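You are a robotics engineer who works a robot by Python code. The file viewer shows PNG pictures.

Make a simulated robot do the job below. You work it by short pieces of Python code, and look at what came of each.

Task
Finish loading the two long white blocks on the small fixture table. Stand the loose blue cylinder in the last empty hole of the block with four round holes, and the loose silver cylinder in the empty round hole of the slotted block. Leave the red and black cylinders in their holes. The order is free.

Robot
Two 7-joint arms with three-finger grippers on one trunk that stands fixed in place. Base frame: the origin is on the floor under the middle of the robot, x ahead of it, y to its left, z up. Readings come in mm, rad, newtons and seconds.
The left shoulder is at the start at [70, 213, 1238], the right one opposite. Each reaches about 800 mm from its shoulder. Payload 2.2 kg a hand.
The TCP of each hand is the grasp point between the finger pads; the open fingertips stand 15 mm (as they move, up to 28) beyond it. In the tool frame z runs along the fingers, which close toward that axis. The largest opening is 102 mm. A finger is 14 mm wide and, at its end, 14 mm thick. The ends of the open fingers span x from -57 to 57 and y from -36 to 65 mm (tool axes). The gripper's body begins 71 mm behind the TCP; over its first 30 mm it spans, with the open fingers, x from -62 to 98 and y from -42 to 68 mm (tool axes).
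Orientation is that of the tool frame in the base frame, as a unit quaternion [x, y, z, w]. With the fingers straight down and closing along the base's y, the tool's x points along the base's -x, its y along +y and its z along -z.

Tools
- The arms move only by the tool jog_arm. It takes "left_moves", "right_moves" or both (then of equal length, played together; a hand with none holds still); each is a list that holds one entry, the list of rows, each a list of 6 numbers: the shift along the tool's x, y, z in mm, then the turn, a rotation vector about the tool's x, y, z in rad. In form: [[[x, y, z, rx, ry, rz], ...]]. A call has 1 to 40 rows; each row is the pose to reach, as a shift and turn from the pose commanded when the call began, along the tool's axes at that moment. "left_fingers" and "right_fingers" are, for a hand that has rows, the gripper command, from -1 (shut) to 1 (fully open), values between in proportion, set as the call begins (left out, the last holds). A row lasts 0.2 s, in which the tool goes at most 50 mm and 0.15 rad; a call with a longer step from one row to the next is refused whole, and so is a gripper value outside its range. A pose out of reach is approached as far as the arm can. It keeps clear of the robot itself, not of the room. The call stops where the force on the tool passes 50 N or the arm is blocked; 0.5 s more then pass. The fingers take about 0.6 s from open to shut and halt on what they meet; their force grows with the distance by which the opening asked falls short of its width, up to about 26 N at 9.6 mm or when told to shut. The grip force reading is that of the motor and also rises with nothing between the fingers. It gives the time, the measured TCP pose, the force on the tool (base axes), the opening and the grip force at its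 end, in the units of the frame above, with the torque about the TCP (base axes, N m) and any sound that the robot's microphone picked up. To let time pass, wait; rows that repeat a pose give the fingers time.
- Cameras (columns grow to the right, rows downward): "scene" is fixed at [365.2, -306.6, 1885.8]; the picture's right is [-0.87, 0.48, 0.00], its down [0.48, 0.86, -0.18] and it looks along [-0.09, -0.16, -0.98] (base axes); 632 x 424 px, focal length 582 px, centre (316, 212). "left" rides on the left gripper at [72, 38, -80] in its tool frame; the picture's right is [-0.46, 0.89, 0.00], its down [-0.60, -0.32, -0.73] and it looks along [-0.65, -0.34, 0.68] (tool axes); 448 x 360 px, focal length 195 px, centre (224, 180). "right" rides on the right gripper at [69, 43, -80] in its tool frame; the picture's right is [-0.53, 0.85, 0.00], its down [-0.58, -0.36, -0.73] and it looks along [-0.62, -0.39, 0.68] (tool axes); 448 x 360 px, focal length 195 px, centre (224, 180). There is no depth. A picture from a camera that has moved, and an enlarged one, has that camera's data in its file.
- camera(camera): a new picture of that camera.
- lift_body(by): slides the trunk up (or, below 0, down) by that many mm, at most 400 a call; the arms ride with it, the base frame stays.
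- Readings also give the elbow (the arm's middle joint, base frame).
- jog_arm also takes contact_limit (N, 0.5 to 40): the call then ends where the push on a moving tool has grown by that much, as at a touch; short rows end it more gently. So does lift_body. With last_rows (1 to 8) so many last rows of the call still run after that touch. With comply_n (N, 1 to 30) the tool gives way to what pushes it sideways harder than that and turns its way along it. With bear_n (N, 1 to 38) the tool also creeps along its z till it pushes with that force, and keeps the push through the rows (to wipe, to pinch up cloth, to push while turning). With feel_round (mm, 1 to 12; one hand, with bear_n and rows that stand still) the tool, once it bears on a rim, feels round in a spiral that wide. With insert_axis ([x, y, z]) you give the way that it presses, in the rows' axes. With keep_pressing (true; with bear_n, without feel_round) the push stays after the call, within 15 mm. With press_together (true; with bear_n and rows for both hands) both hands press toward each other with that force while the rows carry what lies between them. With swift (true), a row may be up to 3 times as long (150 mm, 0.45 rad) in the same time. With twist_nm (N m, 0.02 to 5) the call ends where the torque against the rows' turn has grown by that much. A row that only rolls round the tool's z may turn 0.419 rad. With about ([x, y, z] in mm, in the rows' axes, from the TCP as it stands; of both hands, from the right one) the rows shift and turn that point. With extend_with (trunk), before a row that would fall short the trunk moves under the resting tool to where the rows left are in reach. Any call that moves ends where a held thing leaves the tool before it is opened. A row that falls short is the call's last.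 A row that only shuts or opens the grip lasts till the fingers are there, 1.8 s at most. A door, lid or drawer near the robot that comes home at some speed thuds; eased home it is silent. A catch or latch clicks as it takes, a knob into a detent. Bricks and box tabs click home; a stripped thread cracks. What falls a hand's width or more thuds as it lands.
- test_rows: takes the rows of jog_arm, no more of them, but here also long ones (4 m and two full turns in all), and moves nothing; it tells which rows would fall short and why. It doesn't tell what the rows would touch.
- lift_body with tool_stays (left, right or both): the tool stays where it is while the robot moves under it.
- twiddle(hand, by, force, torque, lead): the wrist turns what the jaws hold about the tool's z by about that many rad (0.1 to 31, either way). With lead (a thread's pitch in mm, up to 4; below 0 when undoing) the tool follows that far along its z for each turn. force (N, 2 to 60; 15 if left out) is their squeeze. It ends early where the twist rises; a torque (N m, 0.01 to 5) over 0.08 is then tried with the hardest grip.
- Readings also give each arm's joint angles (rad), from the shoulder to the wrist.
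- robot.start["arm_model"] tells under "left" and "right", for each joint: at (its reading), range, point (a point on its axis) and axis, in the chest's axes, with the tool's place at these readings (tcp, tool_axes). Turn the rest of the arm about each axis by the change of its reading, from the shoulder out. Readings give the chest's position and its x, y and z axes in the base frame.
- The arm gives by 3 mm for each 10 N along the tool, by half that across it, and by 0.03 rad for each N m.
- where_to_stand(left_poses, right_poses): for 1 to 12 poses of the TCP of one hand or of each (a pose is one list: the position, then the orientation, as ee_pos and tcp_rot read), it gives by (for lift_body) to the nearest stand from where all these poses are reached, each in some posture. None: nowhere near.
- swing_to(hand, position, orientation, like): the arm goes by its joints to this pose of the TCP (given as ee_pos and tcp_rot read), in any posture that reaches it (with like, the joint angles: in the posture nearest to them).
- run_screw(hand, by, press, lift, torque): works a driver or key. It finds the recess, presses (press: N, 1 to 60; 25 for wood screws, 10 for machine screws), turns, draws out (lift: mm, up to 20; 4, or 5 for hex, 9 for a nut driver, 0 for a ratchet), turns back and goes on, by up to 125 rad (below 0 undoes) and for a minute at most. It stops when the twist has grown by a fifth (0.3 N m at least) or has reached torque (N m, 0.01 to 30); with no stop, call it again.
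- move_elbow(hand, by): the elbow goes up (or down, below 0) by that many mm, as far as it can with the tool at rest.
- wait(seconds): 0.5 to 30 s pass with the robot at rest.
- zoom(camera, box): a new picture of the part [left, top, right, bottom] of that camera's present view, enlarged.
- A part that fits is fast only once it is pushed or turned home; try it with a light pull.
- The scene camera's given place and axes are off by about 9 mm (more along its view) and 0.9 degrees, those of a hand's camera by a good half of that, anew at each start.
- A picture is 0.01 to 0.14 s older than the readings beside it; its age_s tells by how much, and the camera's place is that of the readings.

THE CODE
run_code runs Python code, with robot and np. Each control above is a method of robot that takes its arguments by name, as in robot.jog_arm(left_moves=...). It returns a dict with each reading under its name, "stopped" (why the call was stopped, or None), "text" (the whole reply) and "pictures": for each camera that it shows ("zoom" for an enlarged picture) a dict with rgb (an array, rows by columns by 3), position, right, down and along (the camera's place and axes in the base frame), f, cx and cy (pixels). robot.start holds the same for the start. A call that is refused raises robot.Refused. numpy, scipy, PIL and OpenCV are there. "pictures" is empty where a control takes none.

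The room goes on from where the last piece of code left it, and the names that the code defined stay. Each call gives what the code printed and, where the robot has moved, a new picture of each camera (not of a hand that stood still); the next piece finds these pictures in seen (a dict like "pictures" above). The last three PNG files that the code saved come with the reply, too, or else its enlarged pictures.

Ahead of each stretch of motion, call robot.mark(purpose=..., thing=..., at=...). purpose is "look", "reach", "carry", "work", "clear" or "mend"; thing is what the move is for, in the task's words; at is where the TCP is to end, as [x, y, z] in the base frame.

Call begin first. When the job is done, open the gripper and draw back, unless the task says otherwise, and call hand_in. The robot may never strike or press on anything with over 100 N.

Request:
begin()

```text
The code runs in /workdir/runs/start0.
time_s: 0.0
left_ee_pos: [344.0, -64.6, 1269.7]
left_tcp_rot: [-0.001, 1.0, -0.001, 0.0]
left_ft_force: [0.3, 0.4, 0.2]
left_moment: [-0.03, 0.02, 0.0]
left_finger_gap: 100.1
left_grip_force: 0.1
left_joint angles: [2.129, 0.059, -1.363, 1.517, -1.009, 1.805, -1.555]
left_elbow: [322.4, 203.6, 1401.6]
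right_ee_pos: [299.8, -371.0, 1197.5]
right_tcp_rot: [-0.001, 1.0, 0.0, 0.001]
right_ft_force: [0.0, -1.0, -1.7]
right_moment: [-0.01, 0.02, -0.01]
right_finger_gap: 99.4
right_grip_force: 0.0
right_joint angles: [0.354, 1.829, 0.145, 2.147, -1.075, 1.841, -2.525]
right_elbow: [72.2, -502.6, 1323.5]
trunk travel left (down, up): [-775.0, 165.0]
chest position: [0.0, 0.8, 1238.0]
chest axes: [[1.0, -0.0002, 0.0], [0.0002, 1.0, 0.0], [0.0, 0.0, 1.0]]
at 0 s; pictures: scene, right, left
```

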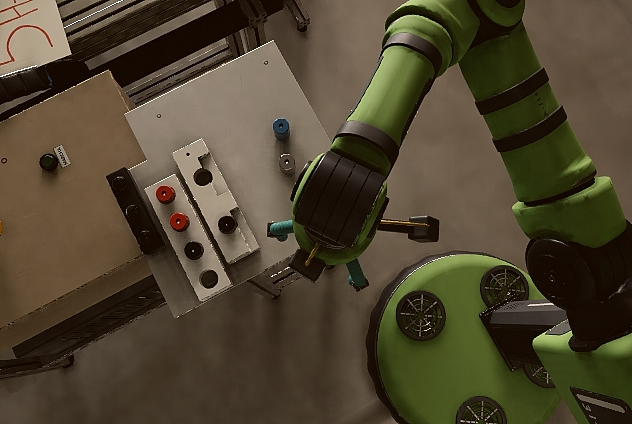

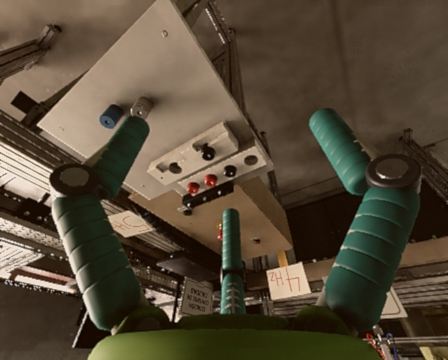

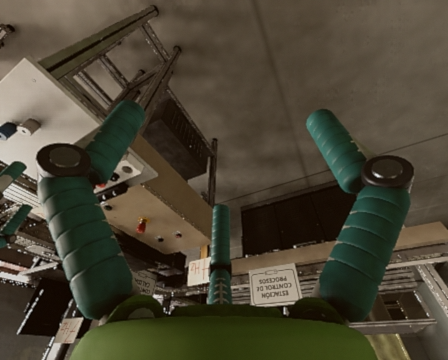

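```python
import numpy as np, json
from PIL import Image
print(robot.start.keys())
for k,v in robot.start['pictures'].items():
    print(k, {a:(b if a!='rgb' else b.shape) for a,b in v.items()})
print(robot.start['arm_model'])
z1=robot.zoom(camera='scene', box=[130,120,280,320])
z2=robot.zoom(camera='scene', box=[245,100,325,190])
z3=robot.zoom(camera='right', box=[85,80,285,225])
for z in (z1,z2,z3):
    print({a:(b if a!='rgb' else b.shape) for a,b in z['pictures']['zoom'].items()})
```

```text
dict_keys(['stopped', 'text', 'time_s', 'left_ee_pos', 'left_tcp_rot', 'left_ft_force', 'left_moment', 'left_finger_gap', 'left_grip_force', 'left_joint angles', 'left_elbow', 'right_ee_pos', 'right_tcp_rot', 'right_ft_force', 'right_moment', 'right_finger_gap', 'right_grip_force', 'right_joint angles', 'right_elbow', 'trunk travel left (down, up)', 'chest position', 'chest axes', 'pictures', 'arm_model'])
scene {'position': array([ 365.2, -306.6, 1885.8]), 'right': array([-0.8747,  0.4847,  0.    ]), 'down': array([ 0.4768,  0.8604, -0.1799]), 'along': array([-0.0872, -0.1573, -0.9837]), 'f': 582.5, 'cx': 316.0, 'cy': 212.0, 'age_s': 0.108, 'rgb': (424, 632, 3)}
right {'position': array([ 230.6, -328.9, 1276.3]), 'right': array([5.345e-01, 8.451e-01, 2.000e-04]), 'down': array([ 0.5765, -0.3648,  0.7311]), 'along': array([ 0.618 , -0.3907, -0.6823]), 'f': 194.7, 'cx': 224.0, 'cy': 180.0, 'age_s': 0.091, 'rgb': (360, 448, 3)}
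left {'position': array([ 273.4,  -28.5, 1349.2]), 'right': array([ 4.628e-01,  8.865e-01, -8.000e-04]), 'down': array([ 0.6045, -0.3149,  0.7317]), 'along': array([ 0.6485, -0.3391, -0.6816]), 'f': 194.7, 'cx': 224.0, 'cy': 180.0, 'age_s': 0.119, 'rgb': (360, 448, 3)}
{'left': {'at': [2.12948, 0.05899, -1.36397, 1.51669, -1.0095, 1.80467, -1.55422], 'range': [[-1.15192, 2.96706], [-0.40143, 2.56563], [-2.56563, 2.56563], [0.03491, 2.51327], [-2.86234, 2.86234], [-2.00713, 2.00713], [-3.00197, 3.00197]], 'point': [[70.0, 146.2, 0.0], [70.0, 213.3, 0.0], [146.6, 218.6, 47.9], [323.6, 203.0, 165.5], [346.7, 119.6, 201.1], [344.1, -64.5, 245.2], [344.0, -64.6, 190.2]], 'axis': [[0.0, -1.0, 0.0], [-0.53, 0.0, 0.848], [-0.8465, -0.059, -0.5291], [0.529, -0.205, -0.8235], [0.014, 0.9724, -0.2331], [0.9999, -0.0145, -0.0004], [0.0004, 0.0013, 1.0]], 'slides': [False, False, False, False, False, False, False], 'tcp': [344.0, -64.8, 31.7], 'tool_axes': [[-1.0, -0.002, 0.0004], [-0.002, 1.0, -0.0013], [-0.0004, -0.0013, -1.0]]}, 'right': {'at': [0.35413, 1.82876, 0.14451, 2.14641, -1.07495, 1.84115, -2.52514], 'range': [[-1.15192, 2.96706], [-0.40143, 2.56563], [-2.56563, 2.56563], [0.03491, 2.51327], [-2.86234, 2.86234], [-2.00713, 2.00713], [-3.00197, 3.00197]], 'point': [[70.0, -146.2, 0.0], [70.0, -213.3, 0.0], [62.0, -300.8, 21.6], [68.6, -503.9, 85.8], [150.3, -476.9, 122.7], [299.2, -371.5, 173.3], [299.2, -371.5, 118.3]], 'axis': [[0.0, -1.0, 0.0], [-0.938, 0.0, -0.3467], [-0.0884, -0.9669, 0.2393], [-0.4668, 0.2524, 0.8476], [0.7863, 0.5571, 0.2671], [-0.5781, 0.816, -0.0001], [0.0001, 0.0, -1.0]], 'slides': [False, False, False, False, False, False, False], 'tcp': [299.2, -371.5, -40.2], 'tool_axes': [[-1.0, 0.0001, -0.0001], [0.0001, 1.0, 0.0], [0.0001, 0.0, -1.0]]}}
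{'position': array([ 365.2, -306.6, 1885.8]), 'right': array([-0.8747,  0.4847,  0.    ]), 'down': array([ 0.4768,  0.8604, -0.1799]), 'along': array([-0.0872, -0.1573, -0.9837]), 'f': 1234.8, 'cx': 551.3, 'cy': 195.0, 'age_s': 0.108, 'rgb': (424, 632, 3)}
{'position': array([ 365.2, -306.6, 1885.8]), 'right': array([-0.8747,  0.4847,  0.    ]), 'down': array([ 0.4768,  0.8604, -0.1799]), 'along': array([-0.0872, -0.1573, -0.9837]), 'f': 2744.1, 'cx': 462.0, 'cy': 527.6, 'age_s': 0.108, 'rgb': (424, 632, 3)}
{'position': array([ 230.6, -328.9, 1276.3]), 'right': array([5.345e-01, 8.451e-01, 2.000e-04]), 'down': array([ 0.5765, -0.3648,  0.7311]), 'along': array([ 0.618 , -0.3907, -0.6823]), 'f': 436.1, 'cx': 311.4, 'cy': 241.6, 'age_s': 0.091, 'rgb': (360, 448, 3)}
at 0 s; pictures: 002_zoom.png, 003_zoom.png, 004_zoom.png
```

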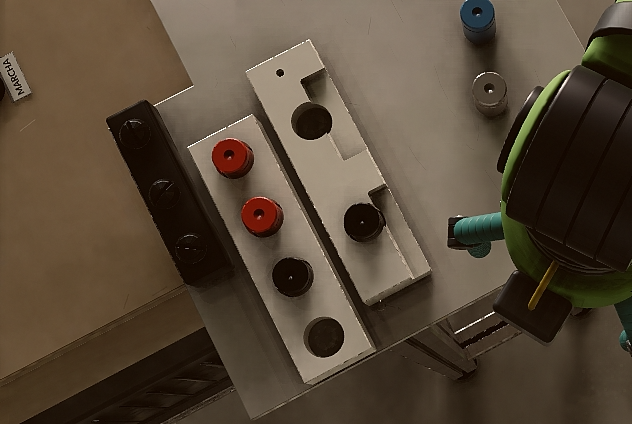

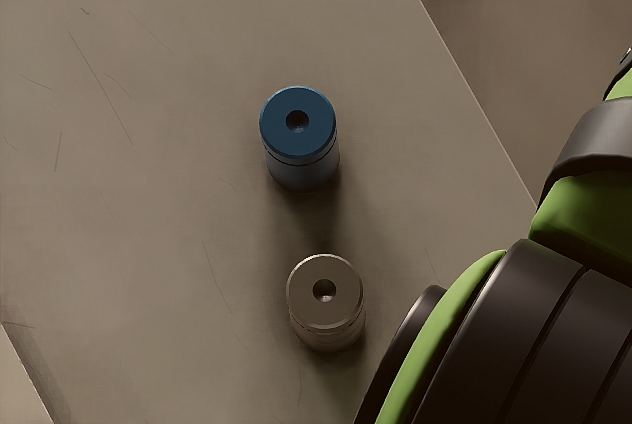

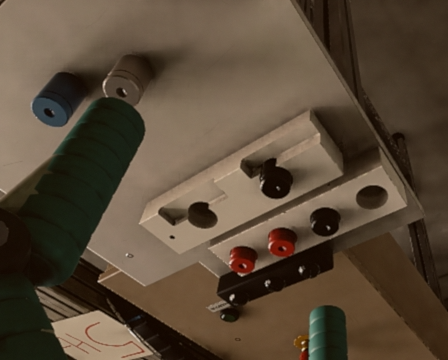

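```python
import cv2
from scipy.spatial.transform import Rotation as Rot
P={}
def Z(name,cam,box,up=2):
    z=robot.zoom(camera=cam, box=box)['pictures']['zoom']
    P[name]=z
    im=z['rgb'].astype(np.float32)/255
    im=np.clip(im**0.7*1.1,0,1)
    Image.fromarray((im*255).astype(np.uint8)).resize((im.shape[1]*up,im.shape[0]*up),Image.BICUBIC).save(name+'.png')
    print(name,z['f'],z['cx'],z['cy'],z['rgb'].shape)
    return z
P['s_cyl']=z2['pictures']['zoom']
Z('s_slot','scene',[160,130,265,200]);
Z('s_four','scene',[155,235,260,305]);
Z('s_mid','scene',[145,180,250,250]);
```

```text
s_slot 3505.9 939.0 494.9 (424, 632, 3)
s_four 3505.9 969.1 -137.1 (424, 632, 3)
s_mid 3505.9 1029.3 193.9 (424, 632, 3)
at 0 s; pictures: s_slot.png, s_four.png, s_mid.png
```

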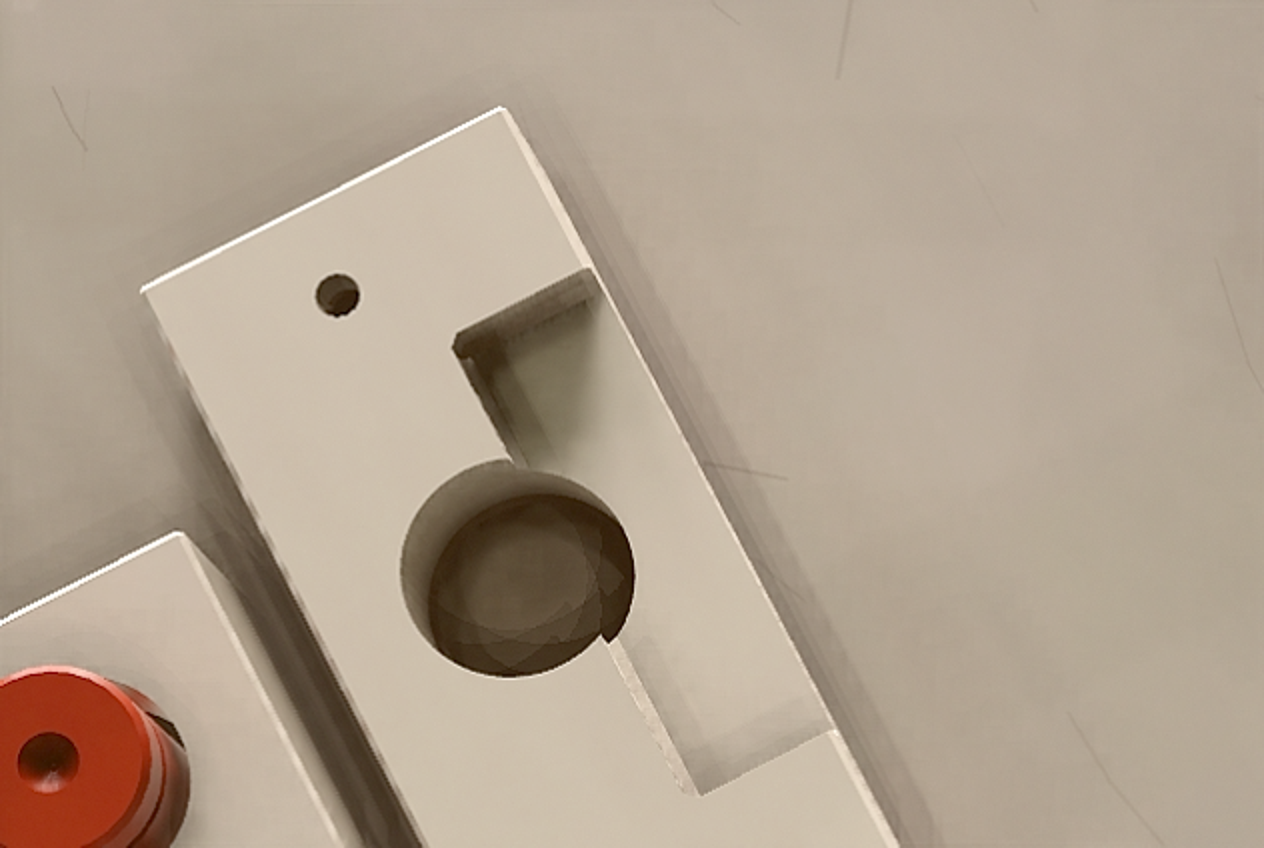

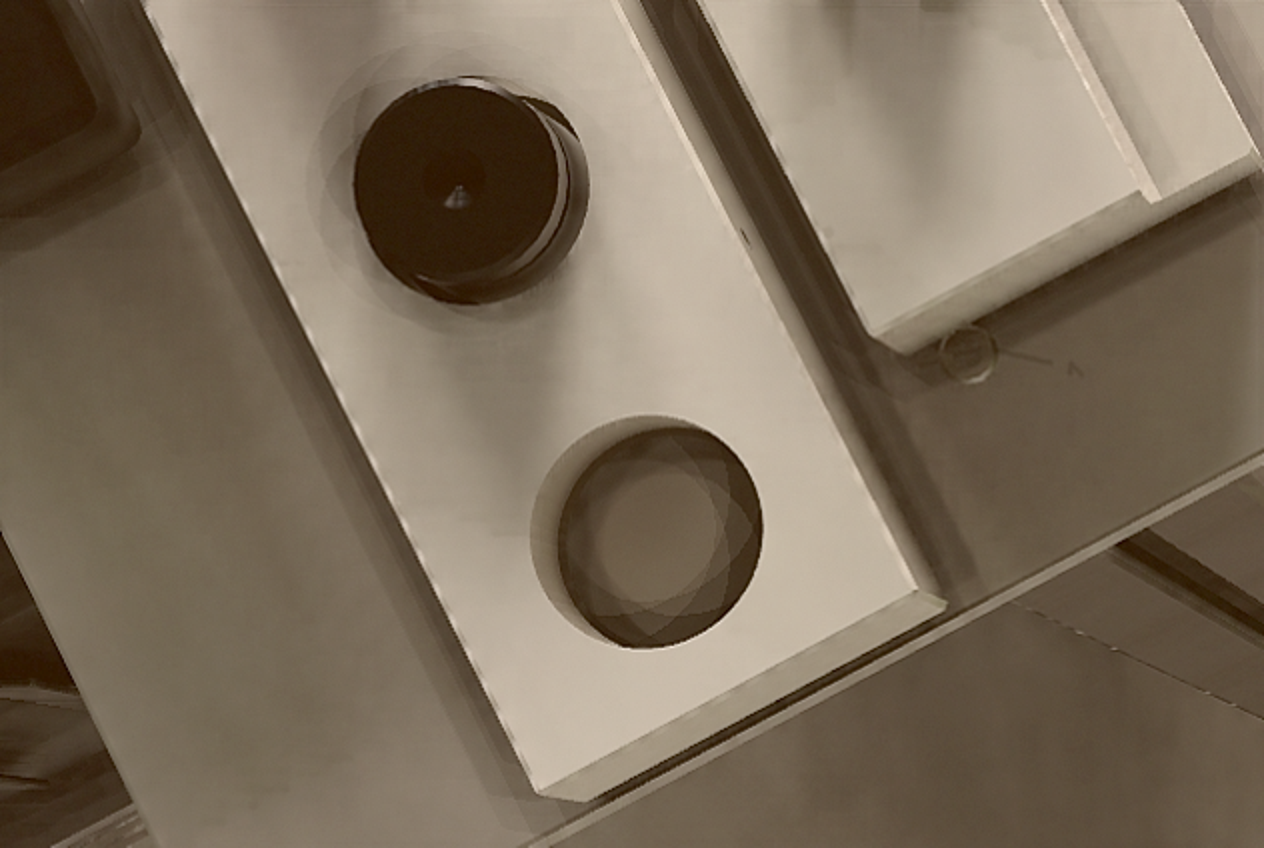

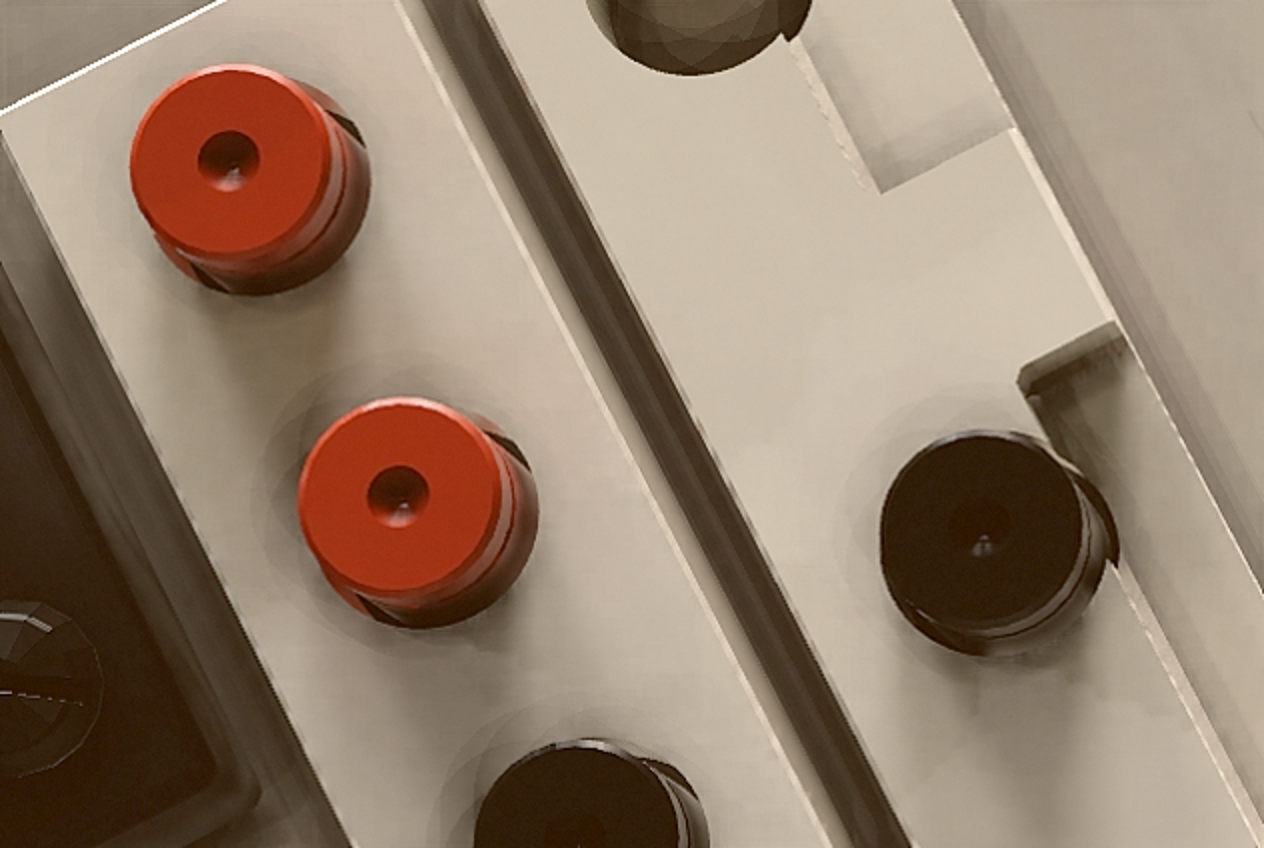

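```python
Z('r_cyl','right',[90,85,165,145]);
Z('r_slot','right',[140,135,215,195]);
Z('r_four','right',[195,125,270,185]);
```

```text
r_cyl 1163.0 800.4 568.3 (360, 448, 3)
r_slot 1163.0 501.8 269.6 (360, 448, 3)
r_four 1163.0 173.2 329.3 (360, 448, 3)
at 0 s; pictures: r_cyl.png, r_slot.png, r_four.png
```

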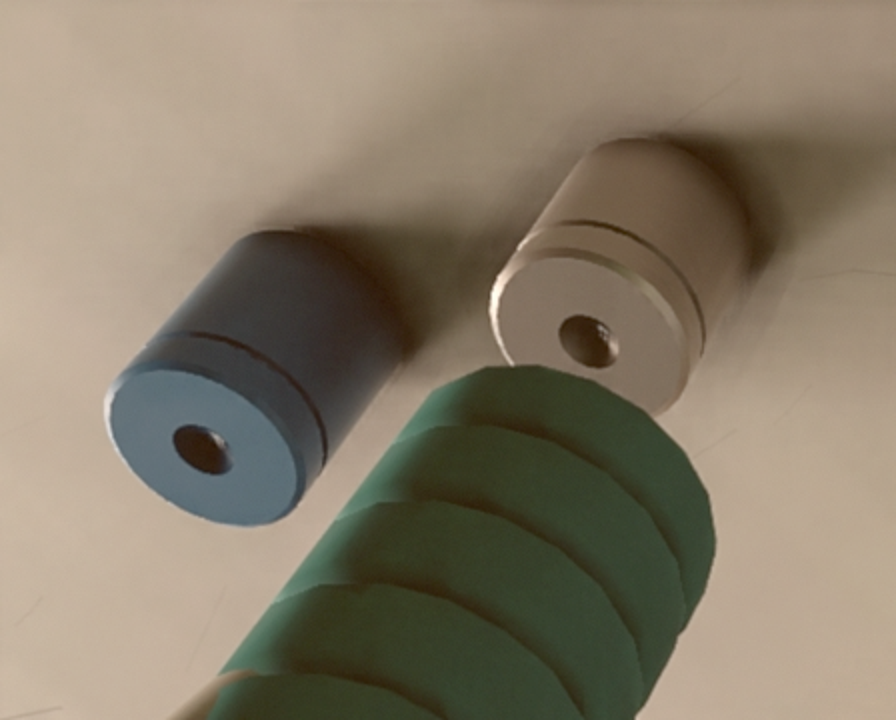

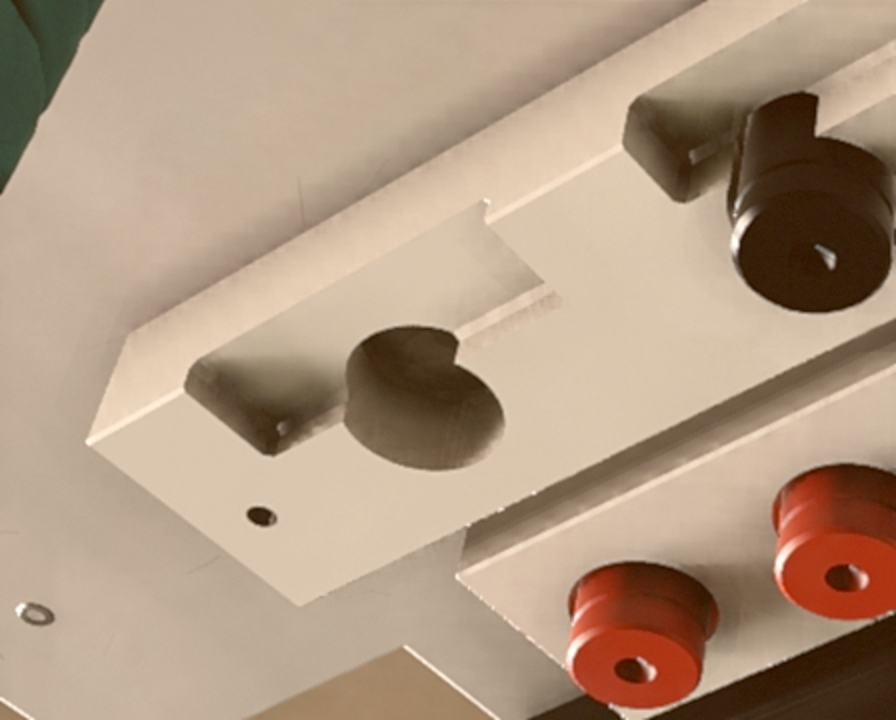

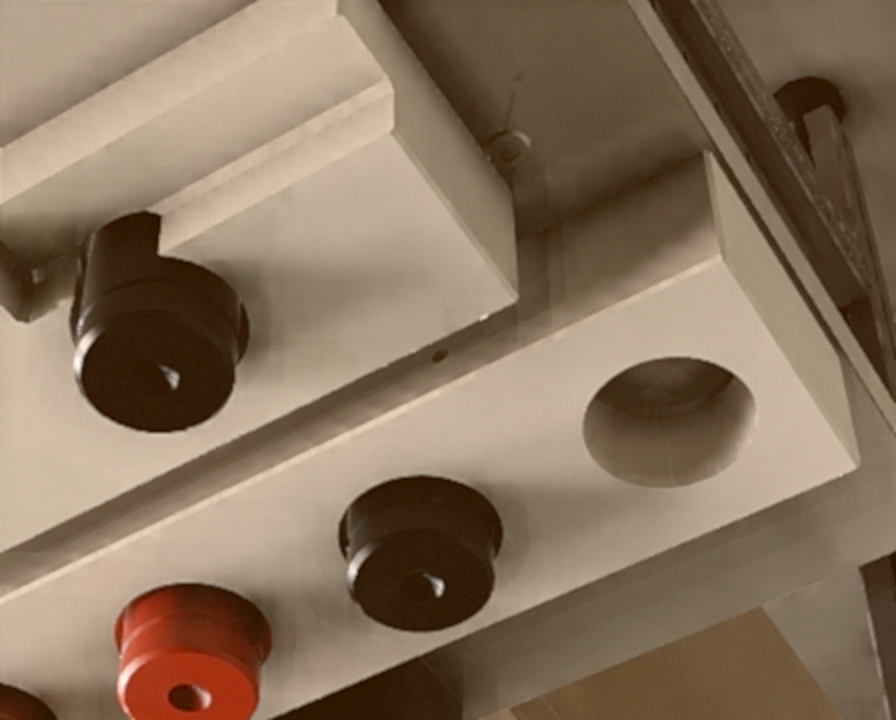

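```python
def ray(p,u,v):
    d=np.array(p['along'])+np.array(p['right'])*(u-p['cx'])/p['f']+np.array(p['down'])*(v-p['cy'])/p['f']
    return np.array(p['position'],float), d/np.linalg.norm(d)
def tri(obs):
    A=np.zeros((3,3));b=np.zeros(3);R=[]
    for p,u,v in obs:
        o,d=ray(p,u,v);M=np.eye(3)-np.outer(d,d);A+=M;b+=M@o;R.append((o,M))
    x=np.linalg.solve(A,b)
    return x,[round(float(np.linalg.norm(M@(x-o))),1) for o,M in R]
def onz(p,u,v,z):
    o,d=ray(p,u,v);return o+d*(z-o[2])/d[2]
def proj(p,X):
    d=np.array(X)-np.array(p['position']);a=d@np.array(p['along'])
    return np.array([p['cx']+p['f']*(d@np.array(p['right']))/a,p['cy']+p['f']*(d@np.array(p['down']))/a])
np.set_printoptions(precision=2,suppress=True,linewidth=150)
F={
'blue':[('s_cyl',297.5,121),('r_cyl',202/2,449/2)],
'silver':[('s_cyl',324.5,290.5),('r_cyl',589/2,341/2)],
'pin':[('s_slot',338/2,295/2),('r_slot',262/2,516/2)],
'slotc1':[('s_slot',502/2,107/2),('r_slot',89/2,441/2)],
'slotc2':[('s_slot',142/2,290/2),('r_slot',299/2,605/2)],
'red1':[('s_mid',229/2,160/2),('r_slot',635/2,670/2)],
'red2':[('s_mid',398/2,496/2),('r_slot',847/2,578/2)],
'hole4':[('s_four',646/2,532/2),('r_four',669/2,422/2)],
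'fourc1':[('s_four',917/2,590/2),('r_four',720/2,258/2)],
'fourc2':[('s_four',537/2,792/2),('r_four',858/2,464/2)],
'fourc1b':[('s_four',946/2,607/2),('r_four',708/2,152/2)],
'screw':[('s_four',969/2,354/2),('r_four',509/2,148/2)],
'black':[('s_four',455/2,180/2),('r_four',422/2,585/2)],
}
for k,v in F.items():
    print(k,*tri([(P[n],u,w) for n,u,w in v]))
Z('l_cyl','left',[0,100,75,160]);
Z('l_blk','left',[75,150,150,210]);
```

```text
blue [ 269.19 -605.4   966.21] [5.8, 5.8]
silver [ 289.51 -547.15  961.48] [6.2, 6.2]
pin [ 425.89 -633.33  964.17] [8.3, 8.3]
slotc1 [ 394.69 -647.84  961.61] [8.0, 8.0]
slotc2 [ 448.93 -646.62  964.06] [8.5, 8.5]
red1 [ 485.92 -586.84  982.86] [8.8, 8.8]
red2 [ 485.53 -535.17  984.28] [8.8, 8.8]
hole4 [ 484.2  -432.54  972.06] [8.6, 8.6]
fourc1 [ 456.3  -409.05  973.5 ] [8.1, 8.1]
fourc2 [ 510.97 -409.11  972.53] [8.9, 8.9]
fourc1b [ 456.75 -408.33  944.48] [8.5, 8.5]
screw [ 439.59 -437.49  940.71] [8.5, 8.5]
black [ 484.86 -483.49  983.32] [8.6, 8.6]
l_cyl 1163.0 1338.0 478.7 (360, 448, 3)
l_blk 1163.0 890.0 180.0 (360, 448, 3)
at 0 s; pictures: l_cyl.png, l_blk.png
```

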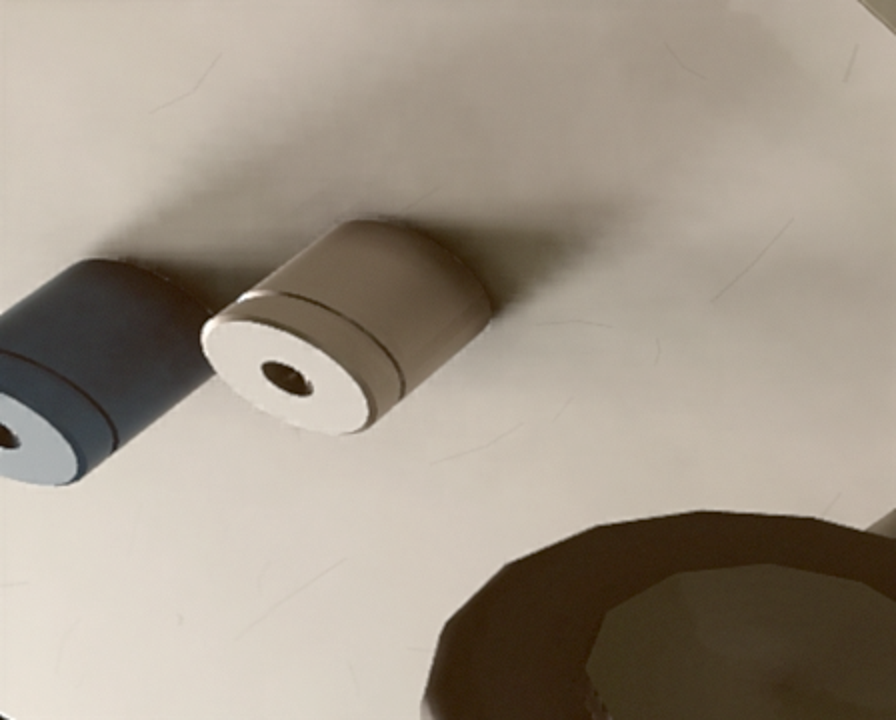

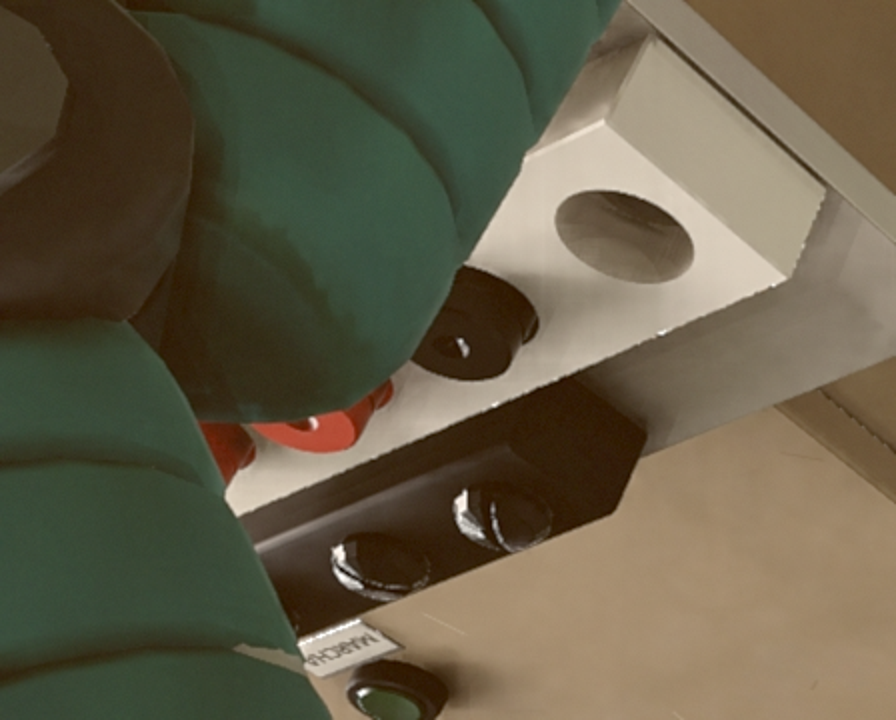

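```python
Z('r_fA','right',[40,105,165,205]);
Z('r_fB','right',[300,100,425,200]);
Z('r_fC','right',[180,200,285,290]);
```

```text
r_fA 697.8 659.5 269.6 (360, 448, 3)
r_fB 697.8 -272.4 287.5 (360, 448, 3)
r_fC 778.8 190.0 -80.0 (360, 448, 3)
at 0 s; pictures: r_fA.png, r_fB.png, r_fC.png
```

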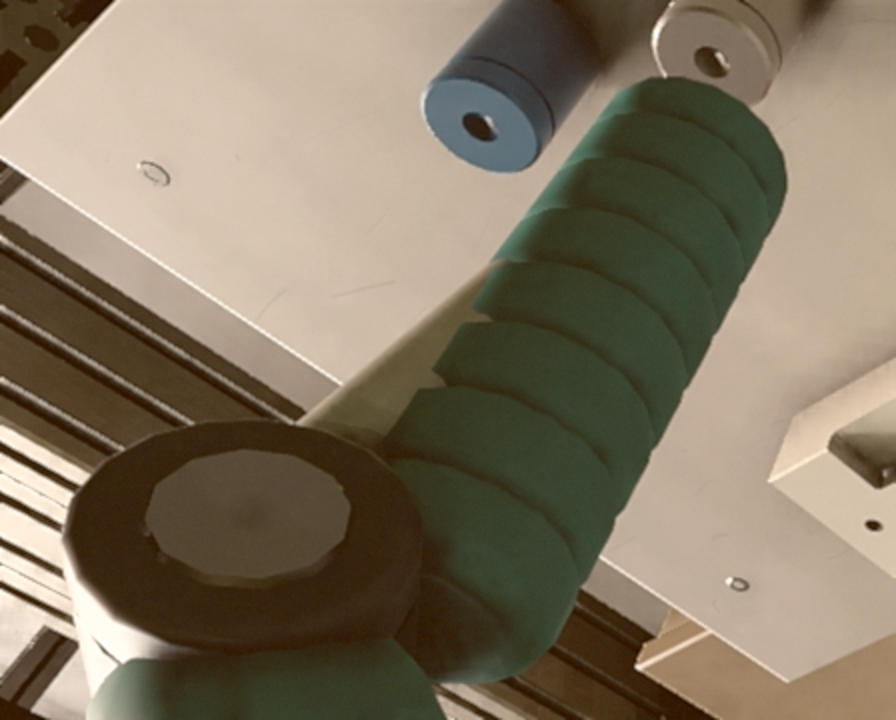

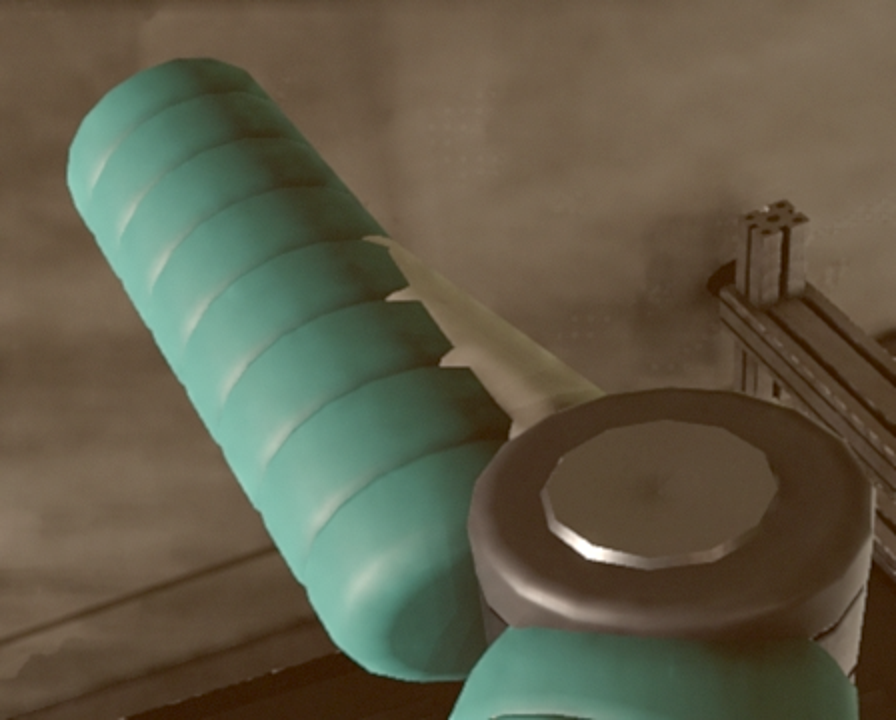

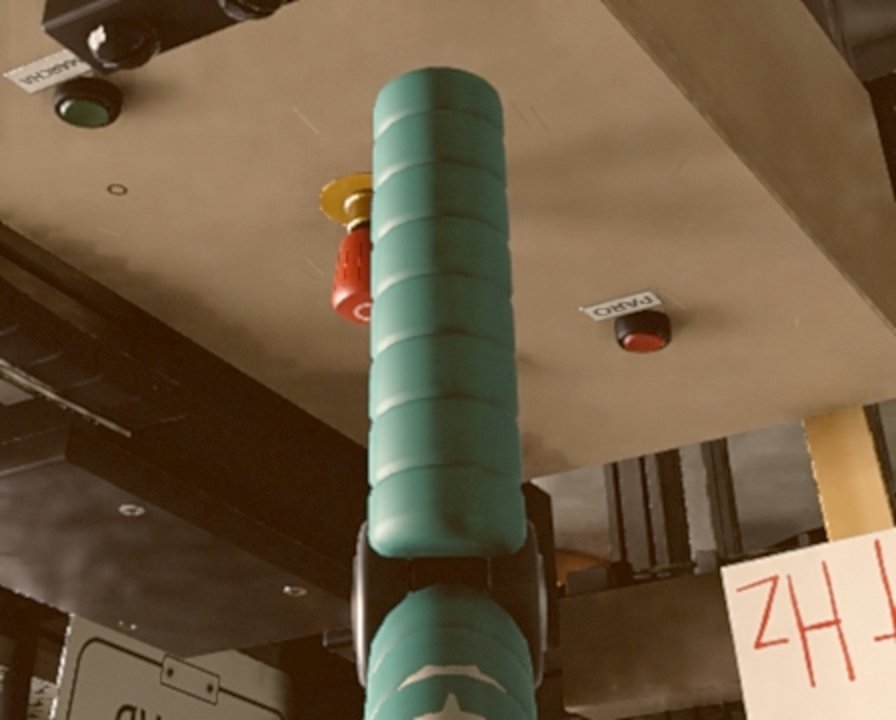

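```python
Z('s_fA','scene',[240,200,345,270]);
Z('s_fB','scene',[290,235,395,305]);
Z('s_cyl2','scene',[235,110,340,180]);
```

```text
s_fA 3505.9 457.4 73.6 (424, 632, 3)
s_fB 3505.9 156.5 -137.1 (424, 632, 3)
s_cyl2 3505.9 487.5 615.3 (424, 632, 3)
at 0 s; pictures: s_fA.png, s_fB.png, s_cyl2.png
```

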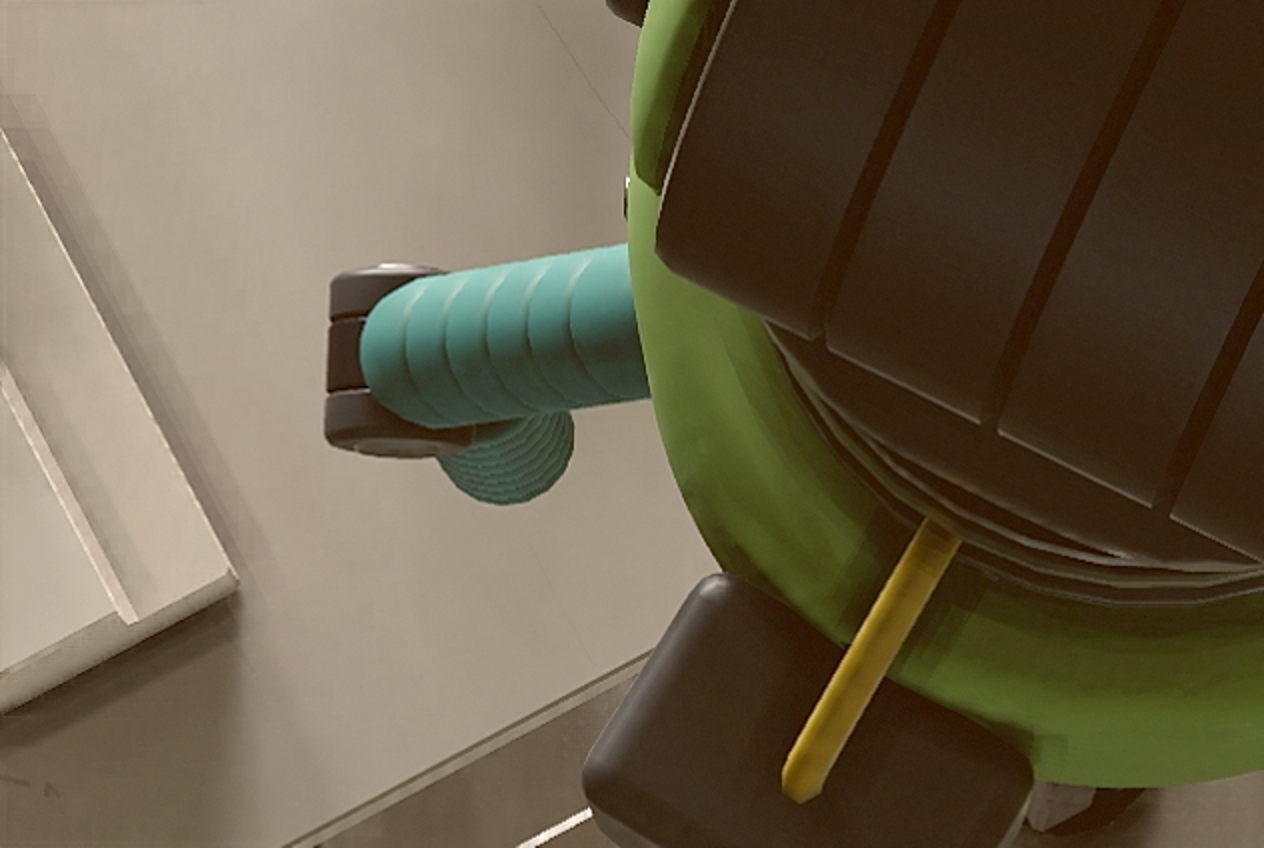

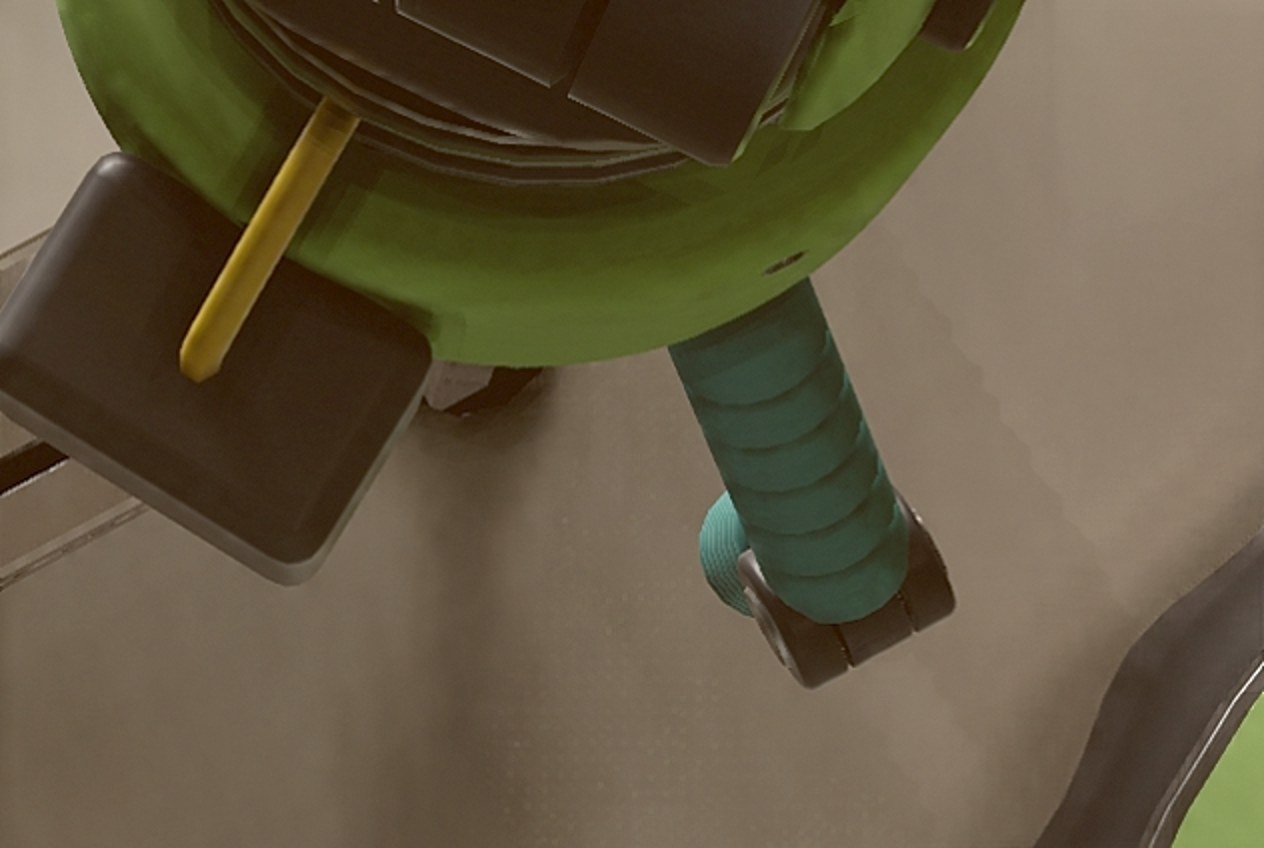

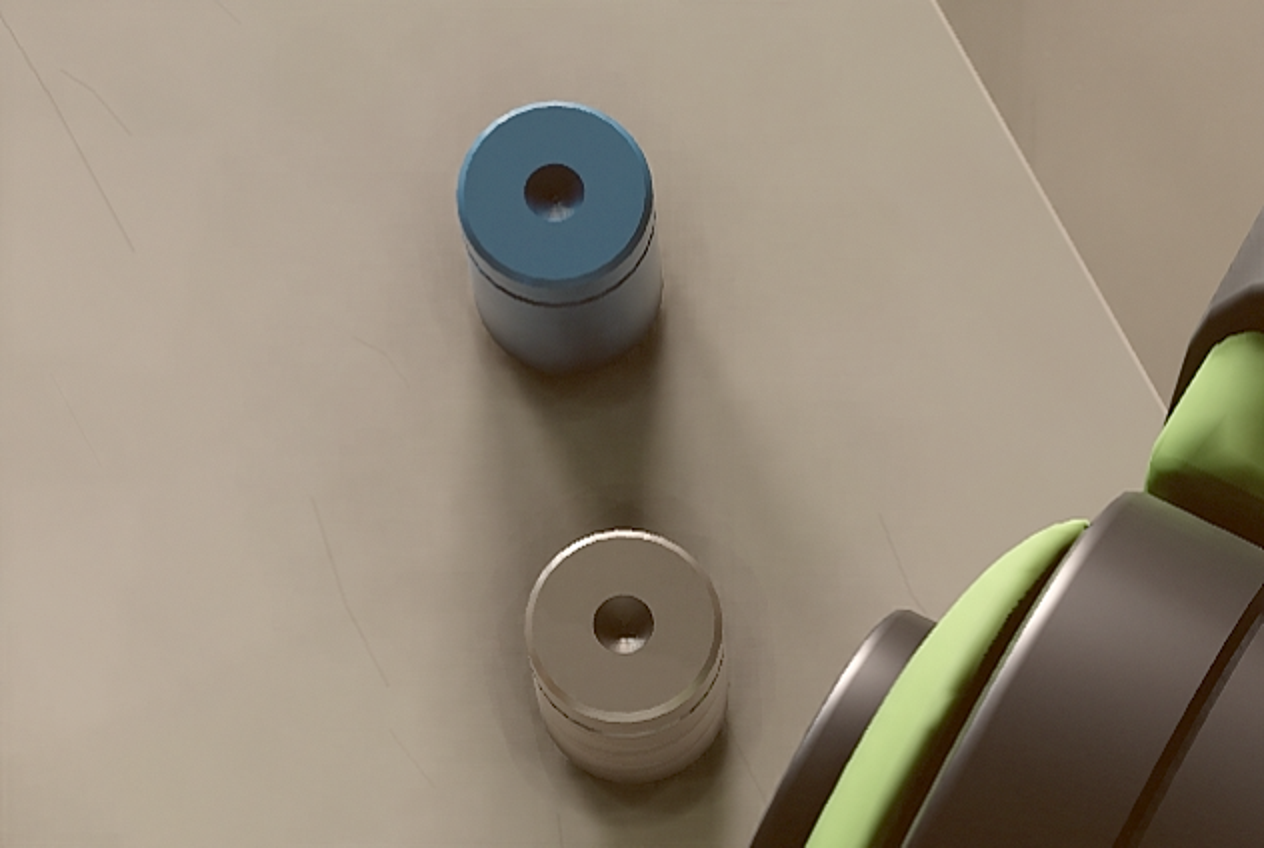

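```python
from scipy.optimize import least_squares
def pose(r,h='right'):
    return np.array(r[h+'_ee_pos'],float), Rot.from_quat(r[h+'_tcp_rot']).as_matrix()
pos0,R0=pose(robot.start)
for n in P:
    if n.startswith('r_'): P[n]['kind']='right'; P[n]['tcp']=(pos0,R0)
    elif n.startswith('l_'): P[n]['kind']='left'; P[n]['tcp']=pose(robot.start,'left')
    else: P[n]['kind']='scene'
def corr(p,c):
    # c: 6 params (dt, drot) in camera axes
    B=np.array([p['right'],p['down'],p['along']],float).T
    u,s,vt=np.linalg.svd(B);B=u@vt
    B2=B@Rot.from_rotvec(c[3:]).as_matrix()
    return dict(position=np.array(p['position'])+B@c[:3],right=B2[:,0],down=B2[:,1],along=B2[:,2],f=p['f'],cx=p['cx'],cy=p['cy'])
def fmask(p):
    im=p['rgb'].astype(float)
    return ((im[...,1]-im[...,0])/(im[...,1]+im[...,0]+10))
def edges(p,rows,side,lo,hi):
    m=fmask(p);out=[]
    for v in rows:
        row=m[v,lo:hi];idx=np.where(row>0.08)[0]
        if len(idx)==0: continue
        out.append(((idx[0]-0.0 if side=='L' else idx[-1]+1.0)+lo,v+0.5))
    return out
SIL=[]
SIL+=[('r_fA',-30,u,v) for u,v in edges(P['r_fA'],range(60,125,4),'L',200,440)]
SIL+=[('r_fA',-30,u,v) for u,v in edges(P['r_fA'],range(110,290,8),'R',200,440)]
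SIL+=[('r_fB',90,u,v) for u,v in edges(P['r_fB'],range(105,285,8),'L',10,300)]
SIL+=[('r_fB',90,u,v) for u,v in edges(P['r_fB'],range(50,112,4),'R',10,300)]
SIL+=[('r_fC',210,u,v) for u,v in edges(P['r_fC'],range(65,260,8),'L',170,290)]
SIL+=[('r_fC',210,u,v) for u,v in edges(P['r_fC'],range(65,260,8),'R',170,290)]
def silres(c,r,tilt,rad,S=SIL):
    out=[];cache={}
    for n,a,u,v in S:
        if n not in cache: cache[n]=corr(P[n],c)
        o,d=ray(cache[n],u,v);t,R=P[n]['tcp'];o=R.T@(o-t);d=R.T@d
        e=np.array([np.cos(np.radians(a)),np.sin(np.radians(a)),0])
        ax=np.array([0,0,1.])+tilt*e;nn=np.cross(d,ax);nn/=np.linalg.norm(nn)
        out.append(abs((o-r*e)@nn)-rad)
    return np.array(out)
print(silres(np.zeros(6),56.7,0,7))
def knres(c,k):
    out=[]
    for n,a,s,u,v in [('r_fA',-30,1,249/2,511/2),('r_fB',90,-1,658/2,489/2)]:
        e=np.array([np.cos(np.radians(a)),np.sin(np.radians(a)),0]);tn=np.array([-e[1],e[0],0])
        t,R=P[n]['tcp'];X=t+R@(k[0]*e+s*k[1]*tn+np.array([0,0,k[2]]))
        out+=list(proj(corr(P[n],c),X)-[u,v])
    return np.array(out)
def f(x):
    return np.r_[silres(x[:6],*x[6:9])/0.2,knres(x[:6],x[9:12])/1.5,x[:3]/3,x[3:6]/0.005,(x[6]-56.7)/0.7,x[7]/0.02,(x[8]-7)/0.3,(x[10]-9)/2]
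s=least_squares(f,np.r_[np.zeros(6),56.7,0,7,65,9,-35])
print(s.x[:3],np.degrees(s.x[3:6]),s.x[6:],np.std(silres(s.x[:6],*s.x[6:9])),knres(s.x[:6],s.x[9:12]))
print(np.sqrt(np.diag(np.linalg.inv(s.jac.T@s.jac))))
cf=s.x.copy()
```

```text
[ 4.05  3.63  3.04  2.53  1.77  1.08 -0.13 -3.33 -3.3  -3.27 -3.25 -3.13 -3.19 -3.17 -3.14 -3.12 -3.09  2.56  2.41  2.5   2.35  2.21  2.18  2.16
  1.8   1.78  2.09  2.07  1.94  1.82  1.9   1.78  1.66  1.75  1.83  1.62  1.6   1.59  1.58  1.56 -0.43 -0.39 -0.45 -0.51 -0.57 -0.63 -0.59 -0.64
 -0.7  -0.66 -0.71 -0.86 -0.81 -0.77 -0.82 -0.96 -0.92 -0.88 -0.92 -1.05 -0.93 -0.97 -1.01 -0.74 -0.76 -3.42 -3.14 -3.5  -0.57 -3.22 -3.22 -3.3
 -3.21 -3.38 -0.74 -3.2  -3.12 -3.11 -3.11 -3.61 -2.79 -2.59 -4.01 -2.61 -2.42 -2.23 -2.63 -2.44 -2.45 -2.64 -2.65 -2.65 -2.47 -2.67 -2.3  -2.31
 -2.32 -2.33 -2.16 -2.17 -2.   -2.18 -2.02 -2.03  1.52  1.62  1.72  1.63  1.53  1.63  1.54  1.25  1.54  1.45  1.36  1.46  1.37  1.47  1.38  1.47
  1.39  1.48  1.22  1.49  1.58  1.49  1.41  1.5   1.42]
[ 1.09 78.8  29.69] [-0.11  0.31 -0.11] [  52.06    0.44    0.36    1.02    9.37 -119.49] 0.15892064118850602 [ 0.17  1.1   0.1  -1.06]
[0.03 1.92 1.75 0.   0.   0.   0.67 0.01 0.04 0.82 1.98 2.93]
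at 0 s; pictures: none, as the robot has not moved
```

```python
def show(n,pts,fn=None,up=2):
    im=np.clip((P[n]['rgb']/255.)**0.7*1.1,0,1)
    im=cv2.resize((im*255).astype(np.uint8),None,fx=up,fy=up,interpolation=cv2.INTER_CUBIC)
    for u,v in pts:
        if np.isfinite(u) and abs(u)<1e4 and abs(v)<1e4: cv2.circle(im,(int(round(u*up-0.5)),int(round(v*up-0.5))),1,(255,0,255),-1)
    if fn: Image.fromarray(im).save(fn)
    return im
ims=[show(n,[(u,v) for m,a,u,v in SIL if m==n]) for n in ('r_fA','r_fB','r_fC')]
Image.fromarray(np.hstack(ims)).save('ov.png')
Image.fromarray(np.hstack([np.clip(fmask(P[n])*600+100,0,255).astype(np.uint8) for n in ('r_fA','r_fB','r_fC')])).save('ov2.png')
```

```text
at 0 s; pictures: ov2.png
```

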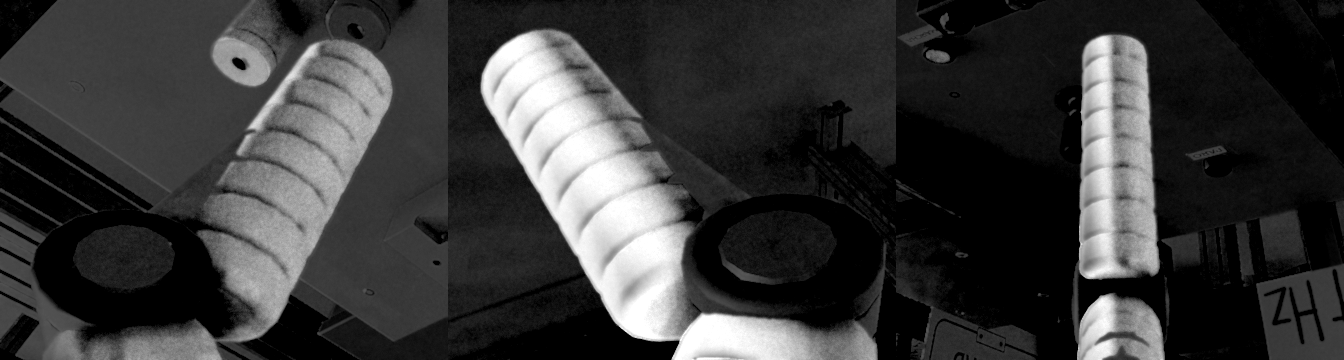

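```python
def edges(p,rows,side,lo,hi,thr=0.02):
    m=cv2.GaussianBlur(fmask(p),(0,0),0.7);out=[]
    b=(m[:,lo:hi]>thr).astype(np.uint8)
    b=cv2.morphologyEx(b,cv2.MORPH_CLOSE,np.ones((3,3),np.uint8))
    n,lab,st,_=cv2.connectedComponentsWithStats(b);k=1+np.argmax(st[1:,4]);b=lab==k
    for v in rows:
        idx=np.where(b[v])[0]
        if len(idx)==0: continue
        out.append(((idx[0]-0.0 if side=='L' else idx[-1]+1.0)+lo,v+0.5))
    return out
SIL=[]
SIL+=[('r_fA',-30,u,v) for u,v in edges(P['r_fA'],range(60,125,4),'L',200,440)]
SIL+=[('r_fA',-30,u,v) for u,v in edges(P['r_fA'],range(110,290,8),'R',200,440)]
SIL+=[('r_fB',90,u,v) for u,v in edges(P['r_fB'],range(105,285,8),'L',10,235)]
SIL+=[('r_fB',90,u,v) for u,v in edges(P['r_fB'],range(50,112,4),'R',10,235)]
SIL+=[('r_fC',210,u,v) for u,v in edges(P['r_fC'],range(65,260,8),'L',170,290)]
SIL+=[('r_fC',210,u,v) for u,v in edges(P['r_fC'],range(65,260,8),'R',170,290)]
def f(x):
    return np.r_[silres(x[:6],*x[6:9],S=SIL)/0.3,knres(x[:6],x[9:12])/1.5,x[:3]/3,x[3:6]/0.005,(x[6]-56.7)/0.7,x[7]/0.02,(x[8]-7)/0.3,(x[10]-9)/2]
print(silres(np.zeros(6),56.7,0,7,S=SIL))
s=least_squares(f,np.r_[np.zeros(6),56.7,0,7,65,9,-35])
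print(s.x[:3],np.degrees(s.x[3:6]),s.x[6:],np.std(silres(s.x[:6],*s.x[6:9],S=SIL)),knres(s.x[:6],s.x[9:12]))
print(silres(s.x[:6],*s.x[6:9],S=SIL))
print(np.sqrt(np.diag(np.linalg.inv(s.jac.T@s.jac))))
ims=[show(n,[(u,v) for m,a,u,v in SIL if m==n]) for n in ('r_fA','r_fB','r_fC')]
Image.fromarray(np.hstack(ims)).resize((1792,480)).save('ov.png')
```

```text
[-3.43 -3.4  -3.37 -3.34 -3.31 -3.29 -3.26 -3.23 -3.21 -3.18 -3.15 -3.13 -3.1  -3.08 -3.05 -3.03 -3.    2.69  2.53  2.5   2.47  2.33  2.41  2.39
  2.14  2.11  2.2   2.18  2.05  2.03  2.01  1.88  1.87  1.85  1.83  1.81  1.7   1.78  1.76  1.66 -0.32 -0.39 -0.45 -0.41 -0.47 -0.53 -0.59 -0.54
 -0.6  -0.66 -0.71 -0.76 -0.72 -0.77 -0.82 -0.87 -0.83 -0.88 -0.92 -1.05 -0.93 -0.89 -0.93 -0.48 -0.5  -0.52 -0.54 -0.47 -0.41 -0.42 -0.44 -0.46
 -0.47 -0.33 -0.35 -0.37 -0.38 -0.32 -0.27 -2.58 -2.59 -2.59 -2.6  -2.61 -2.42 -2.23 -2.63 -2.44 -2.45 -2.45 -2.65 -2.47 -2.29 -2.3  -2.3  -2.13
 -2.14 -2.33 -2.16 -2.17 -2.   -2.18 -2.02 -2.03  1.72  1.82  1.72  1.83  1.73  1.83  1.73  1.44  1.73  1.64  1.55  1.46  1.55  1.47  1.38  1.47
  1.57  1.48  1.39  1.49  1.58  1.49  1.41  1.67  1.59]
[-0.99 -1.18 -1.23] [ 0.1  -0.48 -0.24] [ 56.64  -0.02   6.7   63.36   8.34 -34.42] 0.09997277879358207 [-0.93  0.2  -0.84 -0.17]
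[-0.07 -0.07 -0.07 -0.07 -0.07 -0.07 -0.07 -0.07 -0.07 -0.07 -0.07 -0.08 -0.08 -0.08 -0.08 -0.08 -0.08 -0.06 -0.15 -0.12 -0.09 -0.18 -0.03 -0.01
 -0.2  -0.18 -0.04 -0.02 -0.1  -0.07 -0.05 -0.12 -0.1  -0.07 -0.05 -0.03 -0.1   0.02  0.04 -0.03  0.13  0.1   0.06  0.14  0.11  0.07  0.04  0.12
  0.09  0.06  0.03 -0.    0.07  0.04  0.01 -0.02  0.05  0.02 -0.   -0.12  0.03  0.09  0.07  0.1   0.07  0.03 -0.    0.05  0.1   0.06  0.03 -0.
 -0.04  0.09  0.06  0.03 -0.01  0.04  0.09 -0.07 -0.09 -0.11 -0.13 -0.15  0.03  0.21 -0.21 -0.03 -0.05 -0.07 -0.28 -0.11  0.06  0.04  0.02  0.18
  0.16 -0.04  0.12  0.1   0.26  0.06  0.22  0.2  -0.04  0.08 -0.    0.12  0.04  0.16  0.08 -0.2   0.11  0.03 -0.04 -0.12 -0.01 -0.08 -0.16 -0.05
  0.06 -0.01 -0.08  0.02  0.13  0.06 -0.02  0.26  0.19]
[0.23 2.24 2.22 0.   0.   0.   0.64 0.   0.08 1.   1.91 3.29]
at 0 s; pictures: ov.png
```

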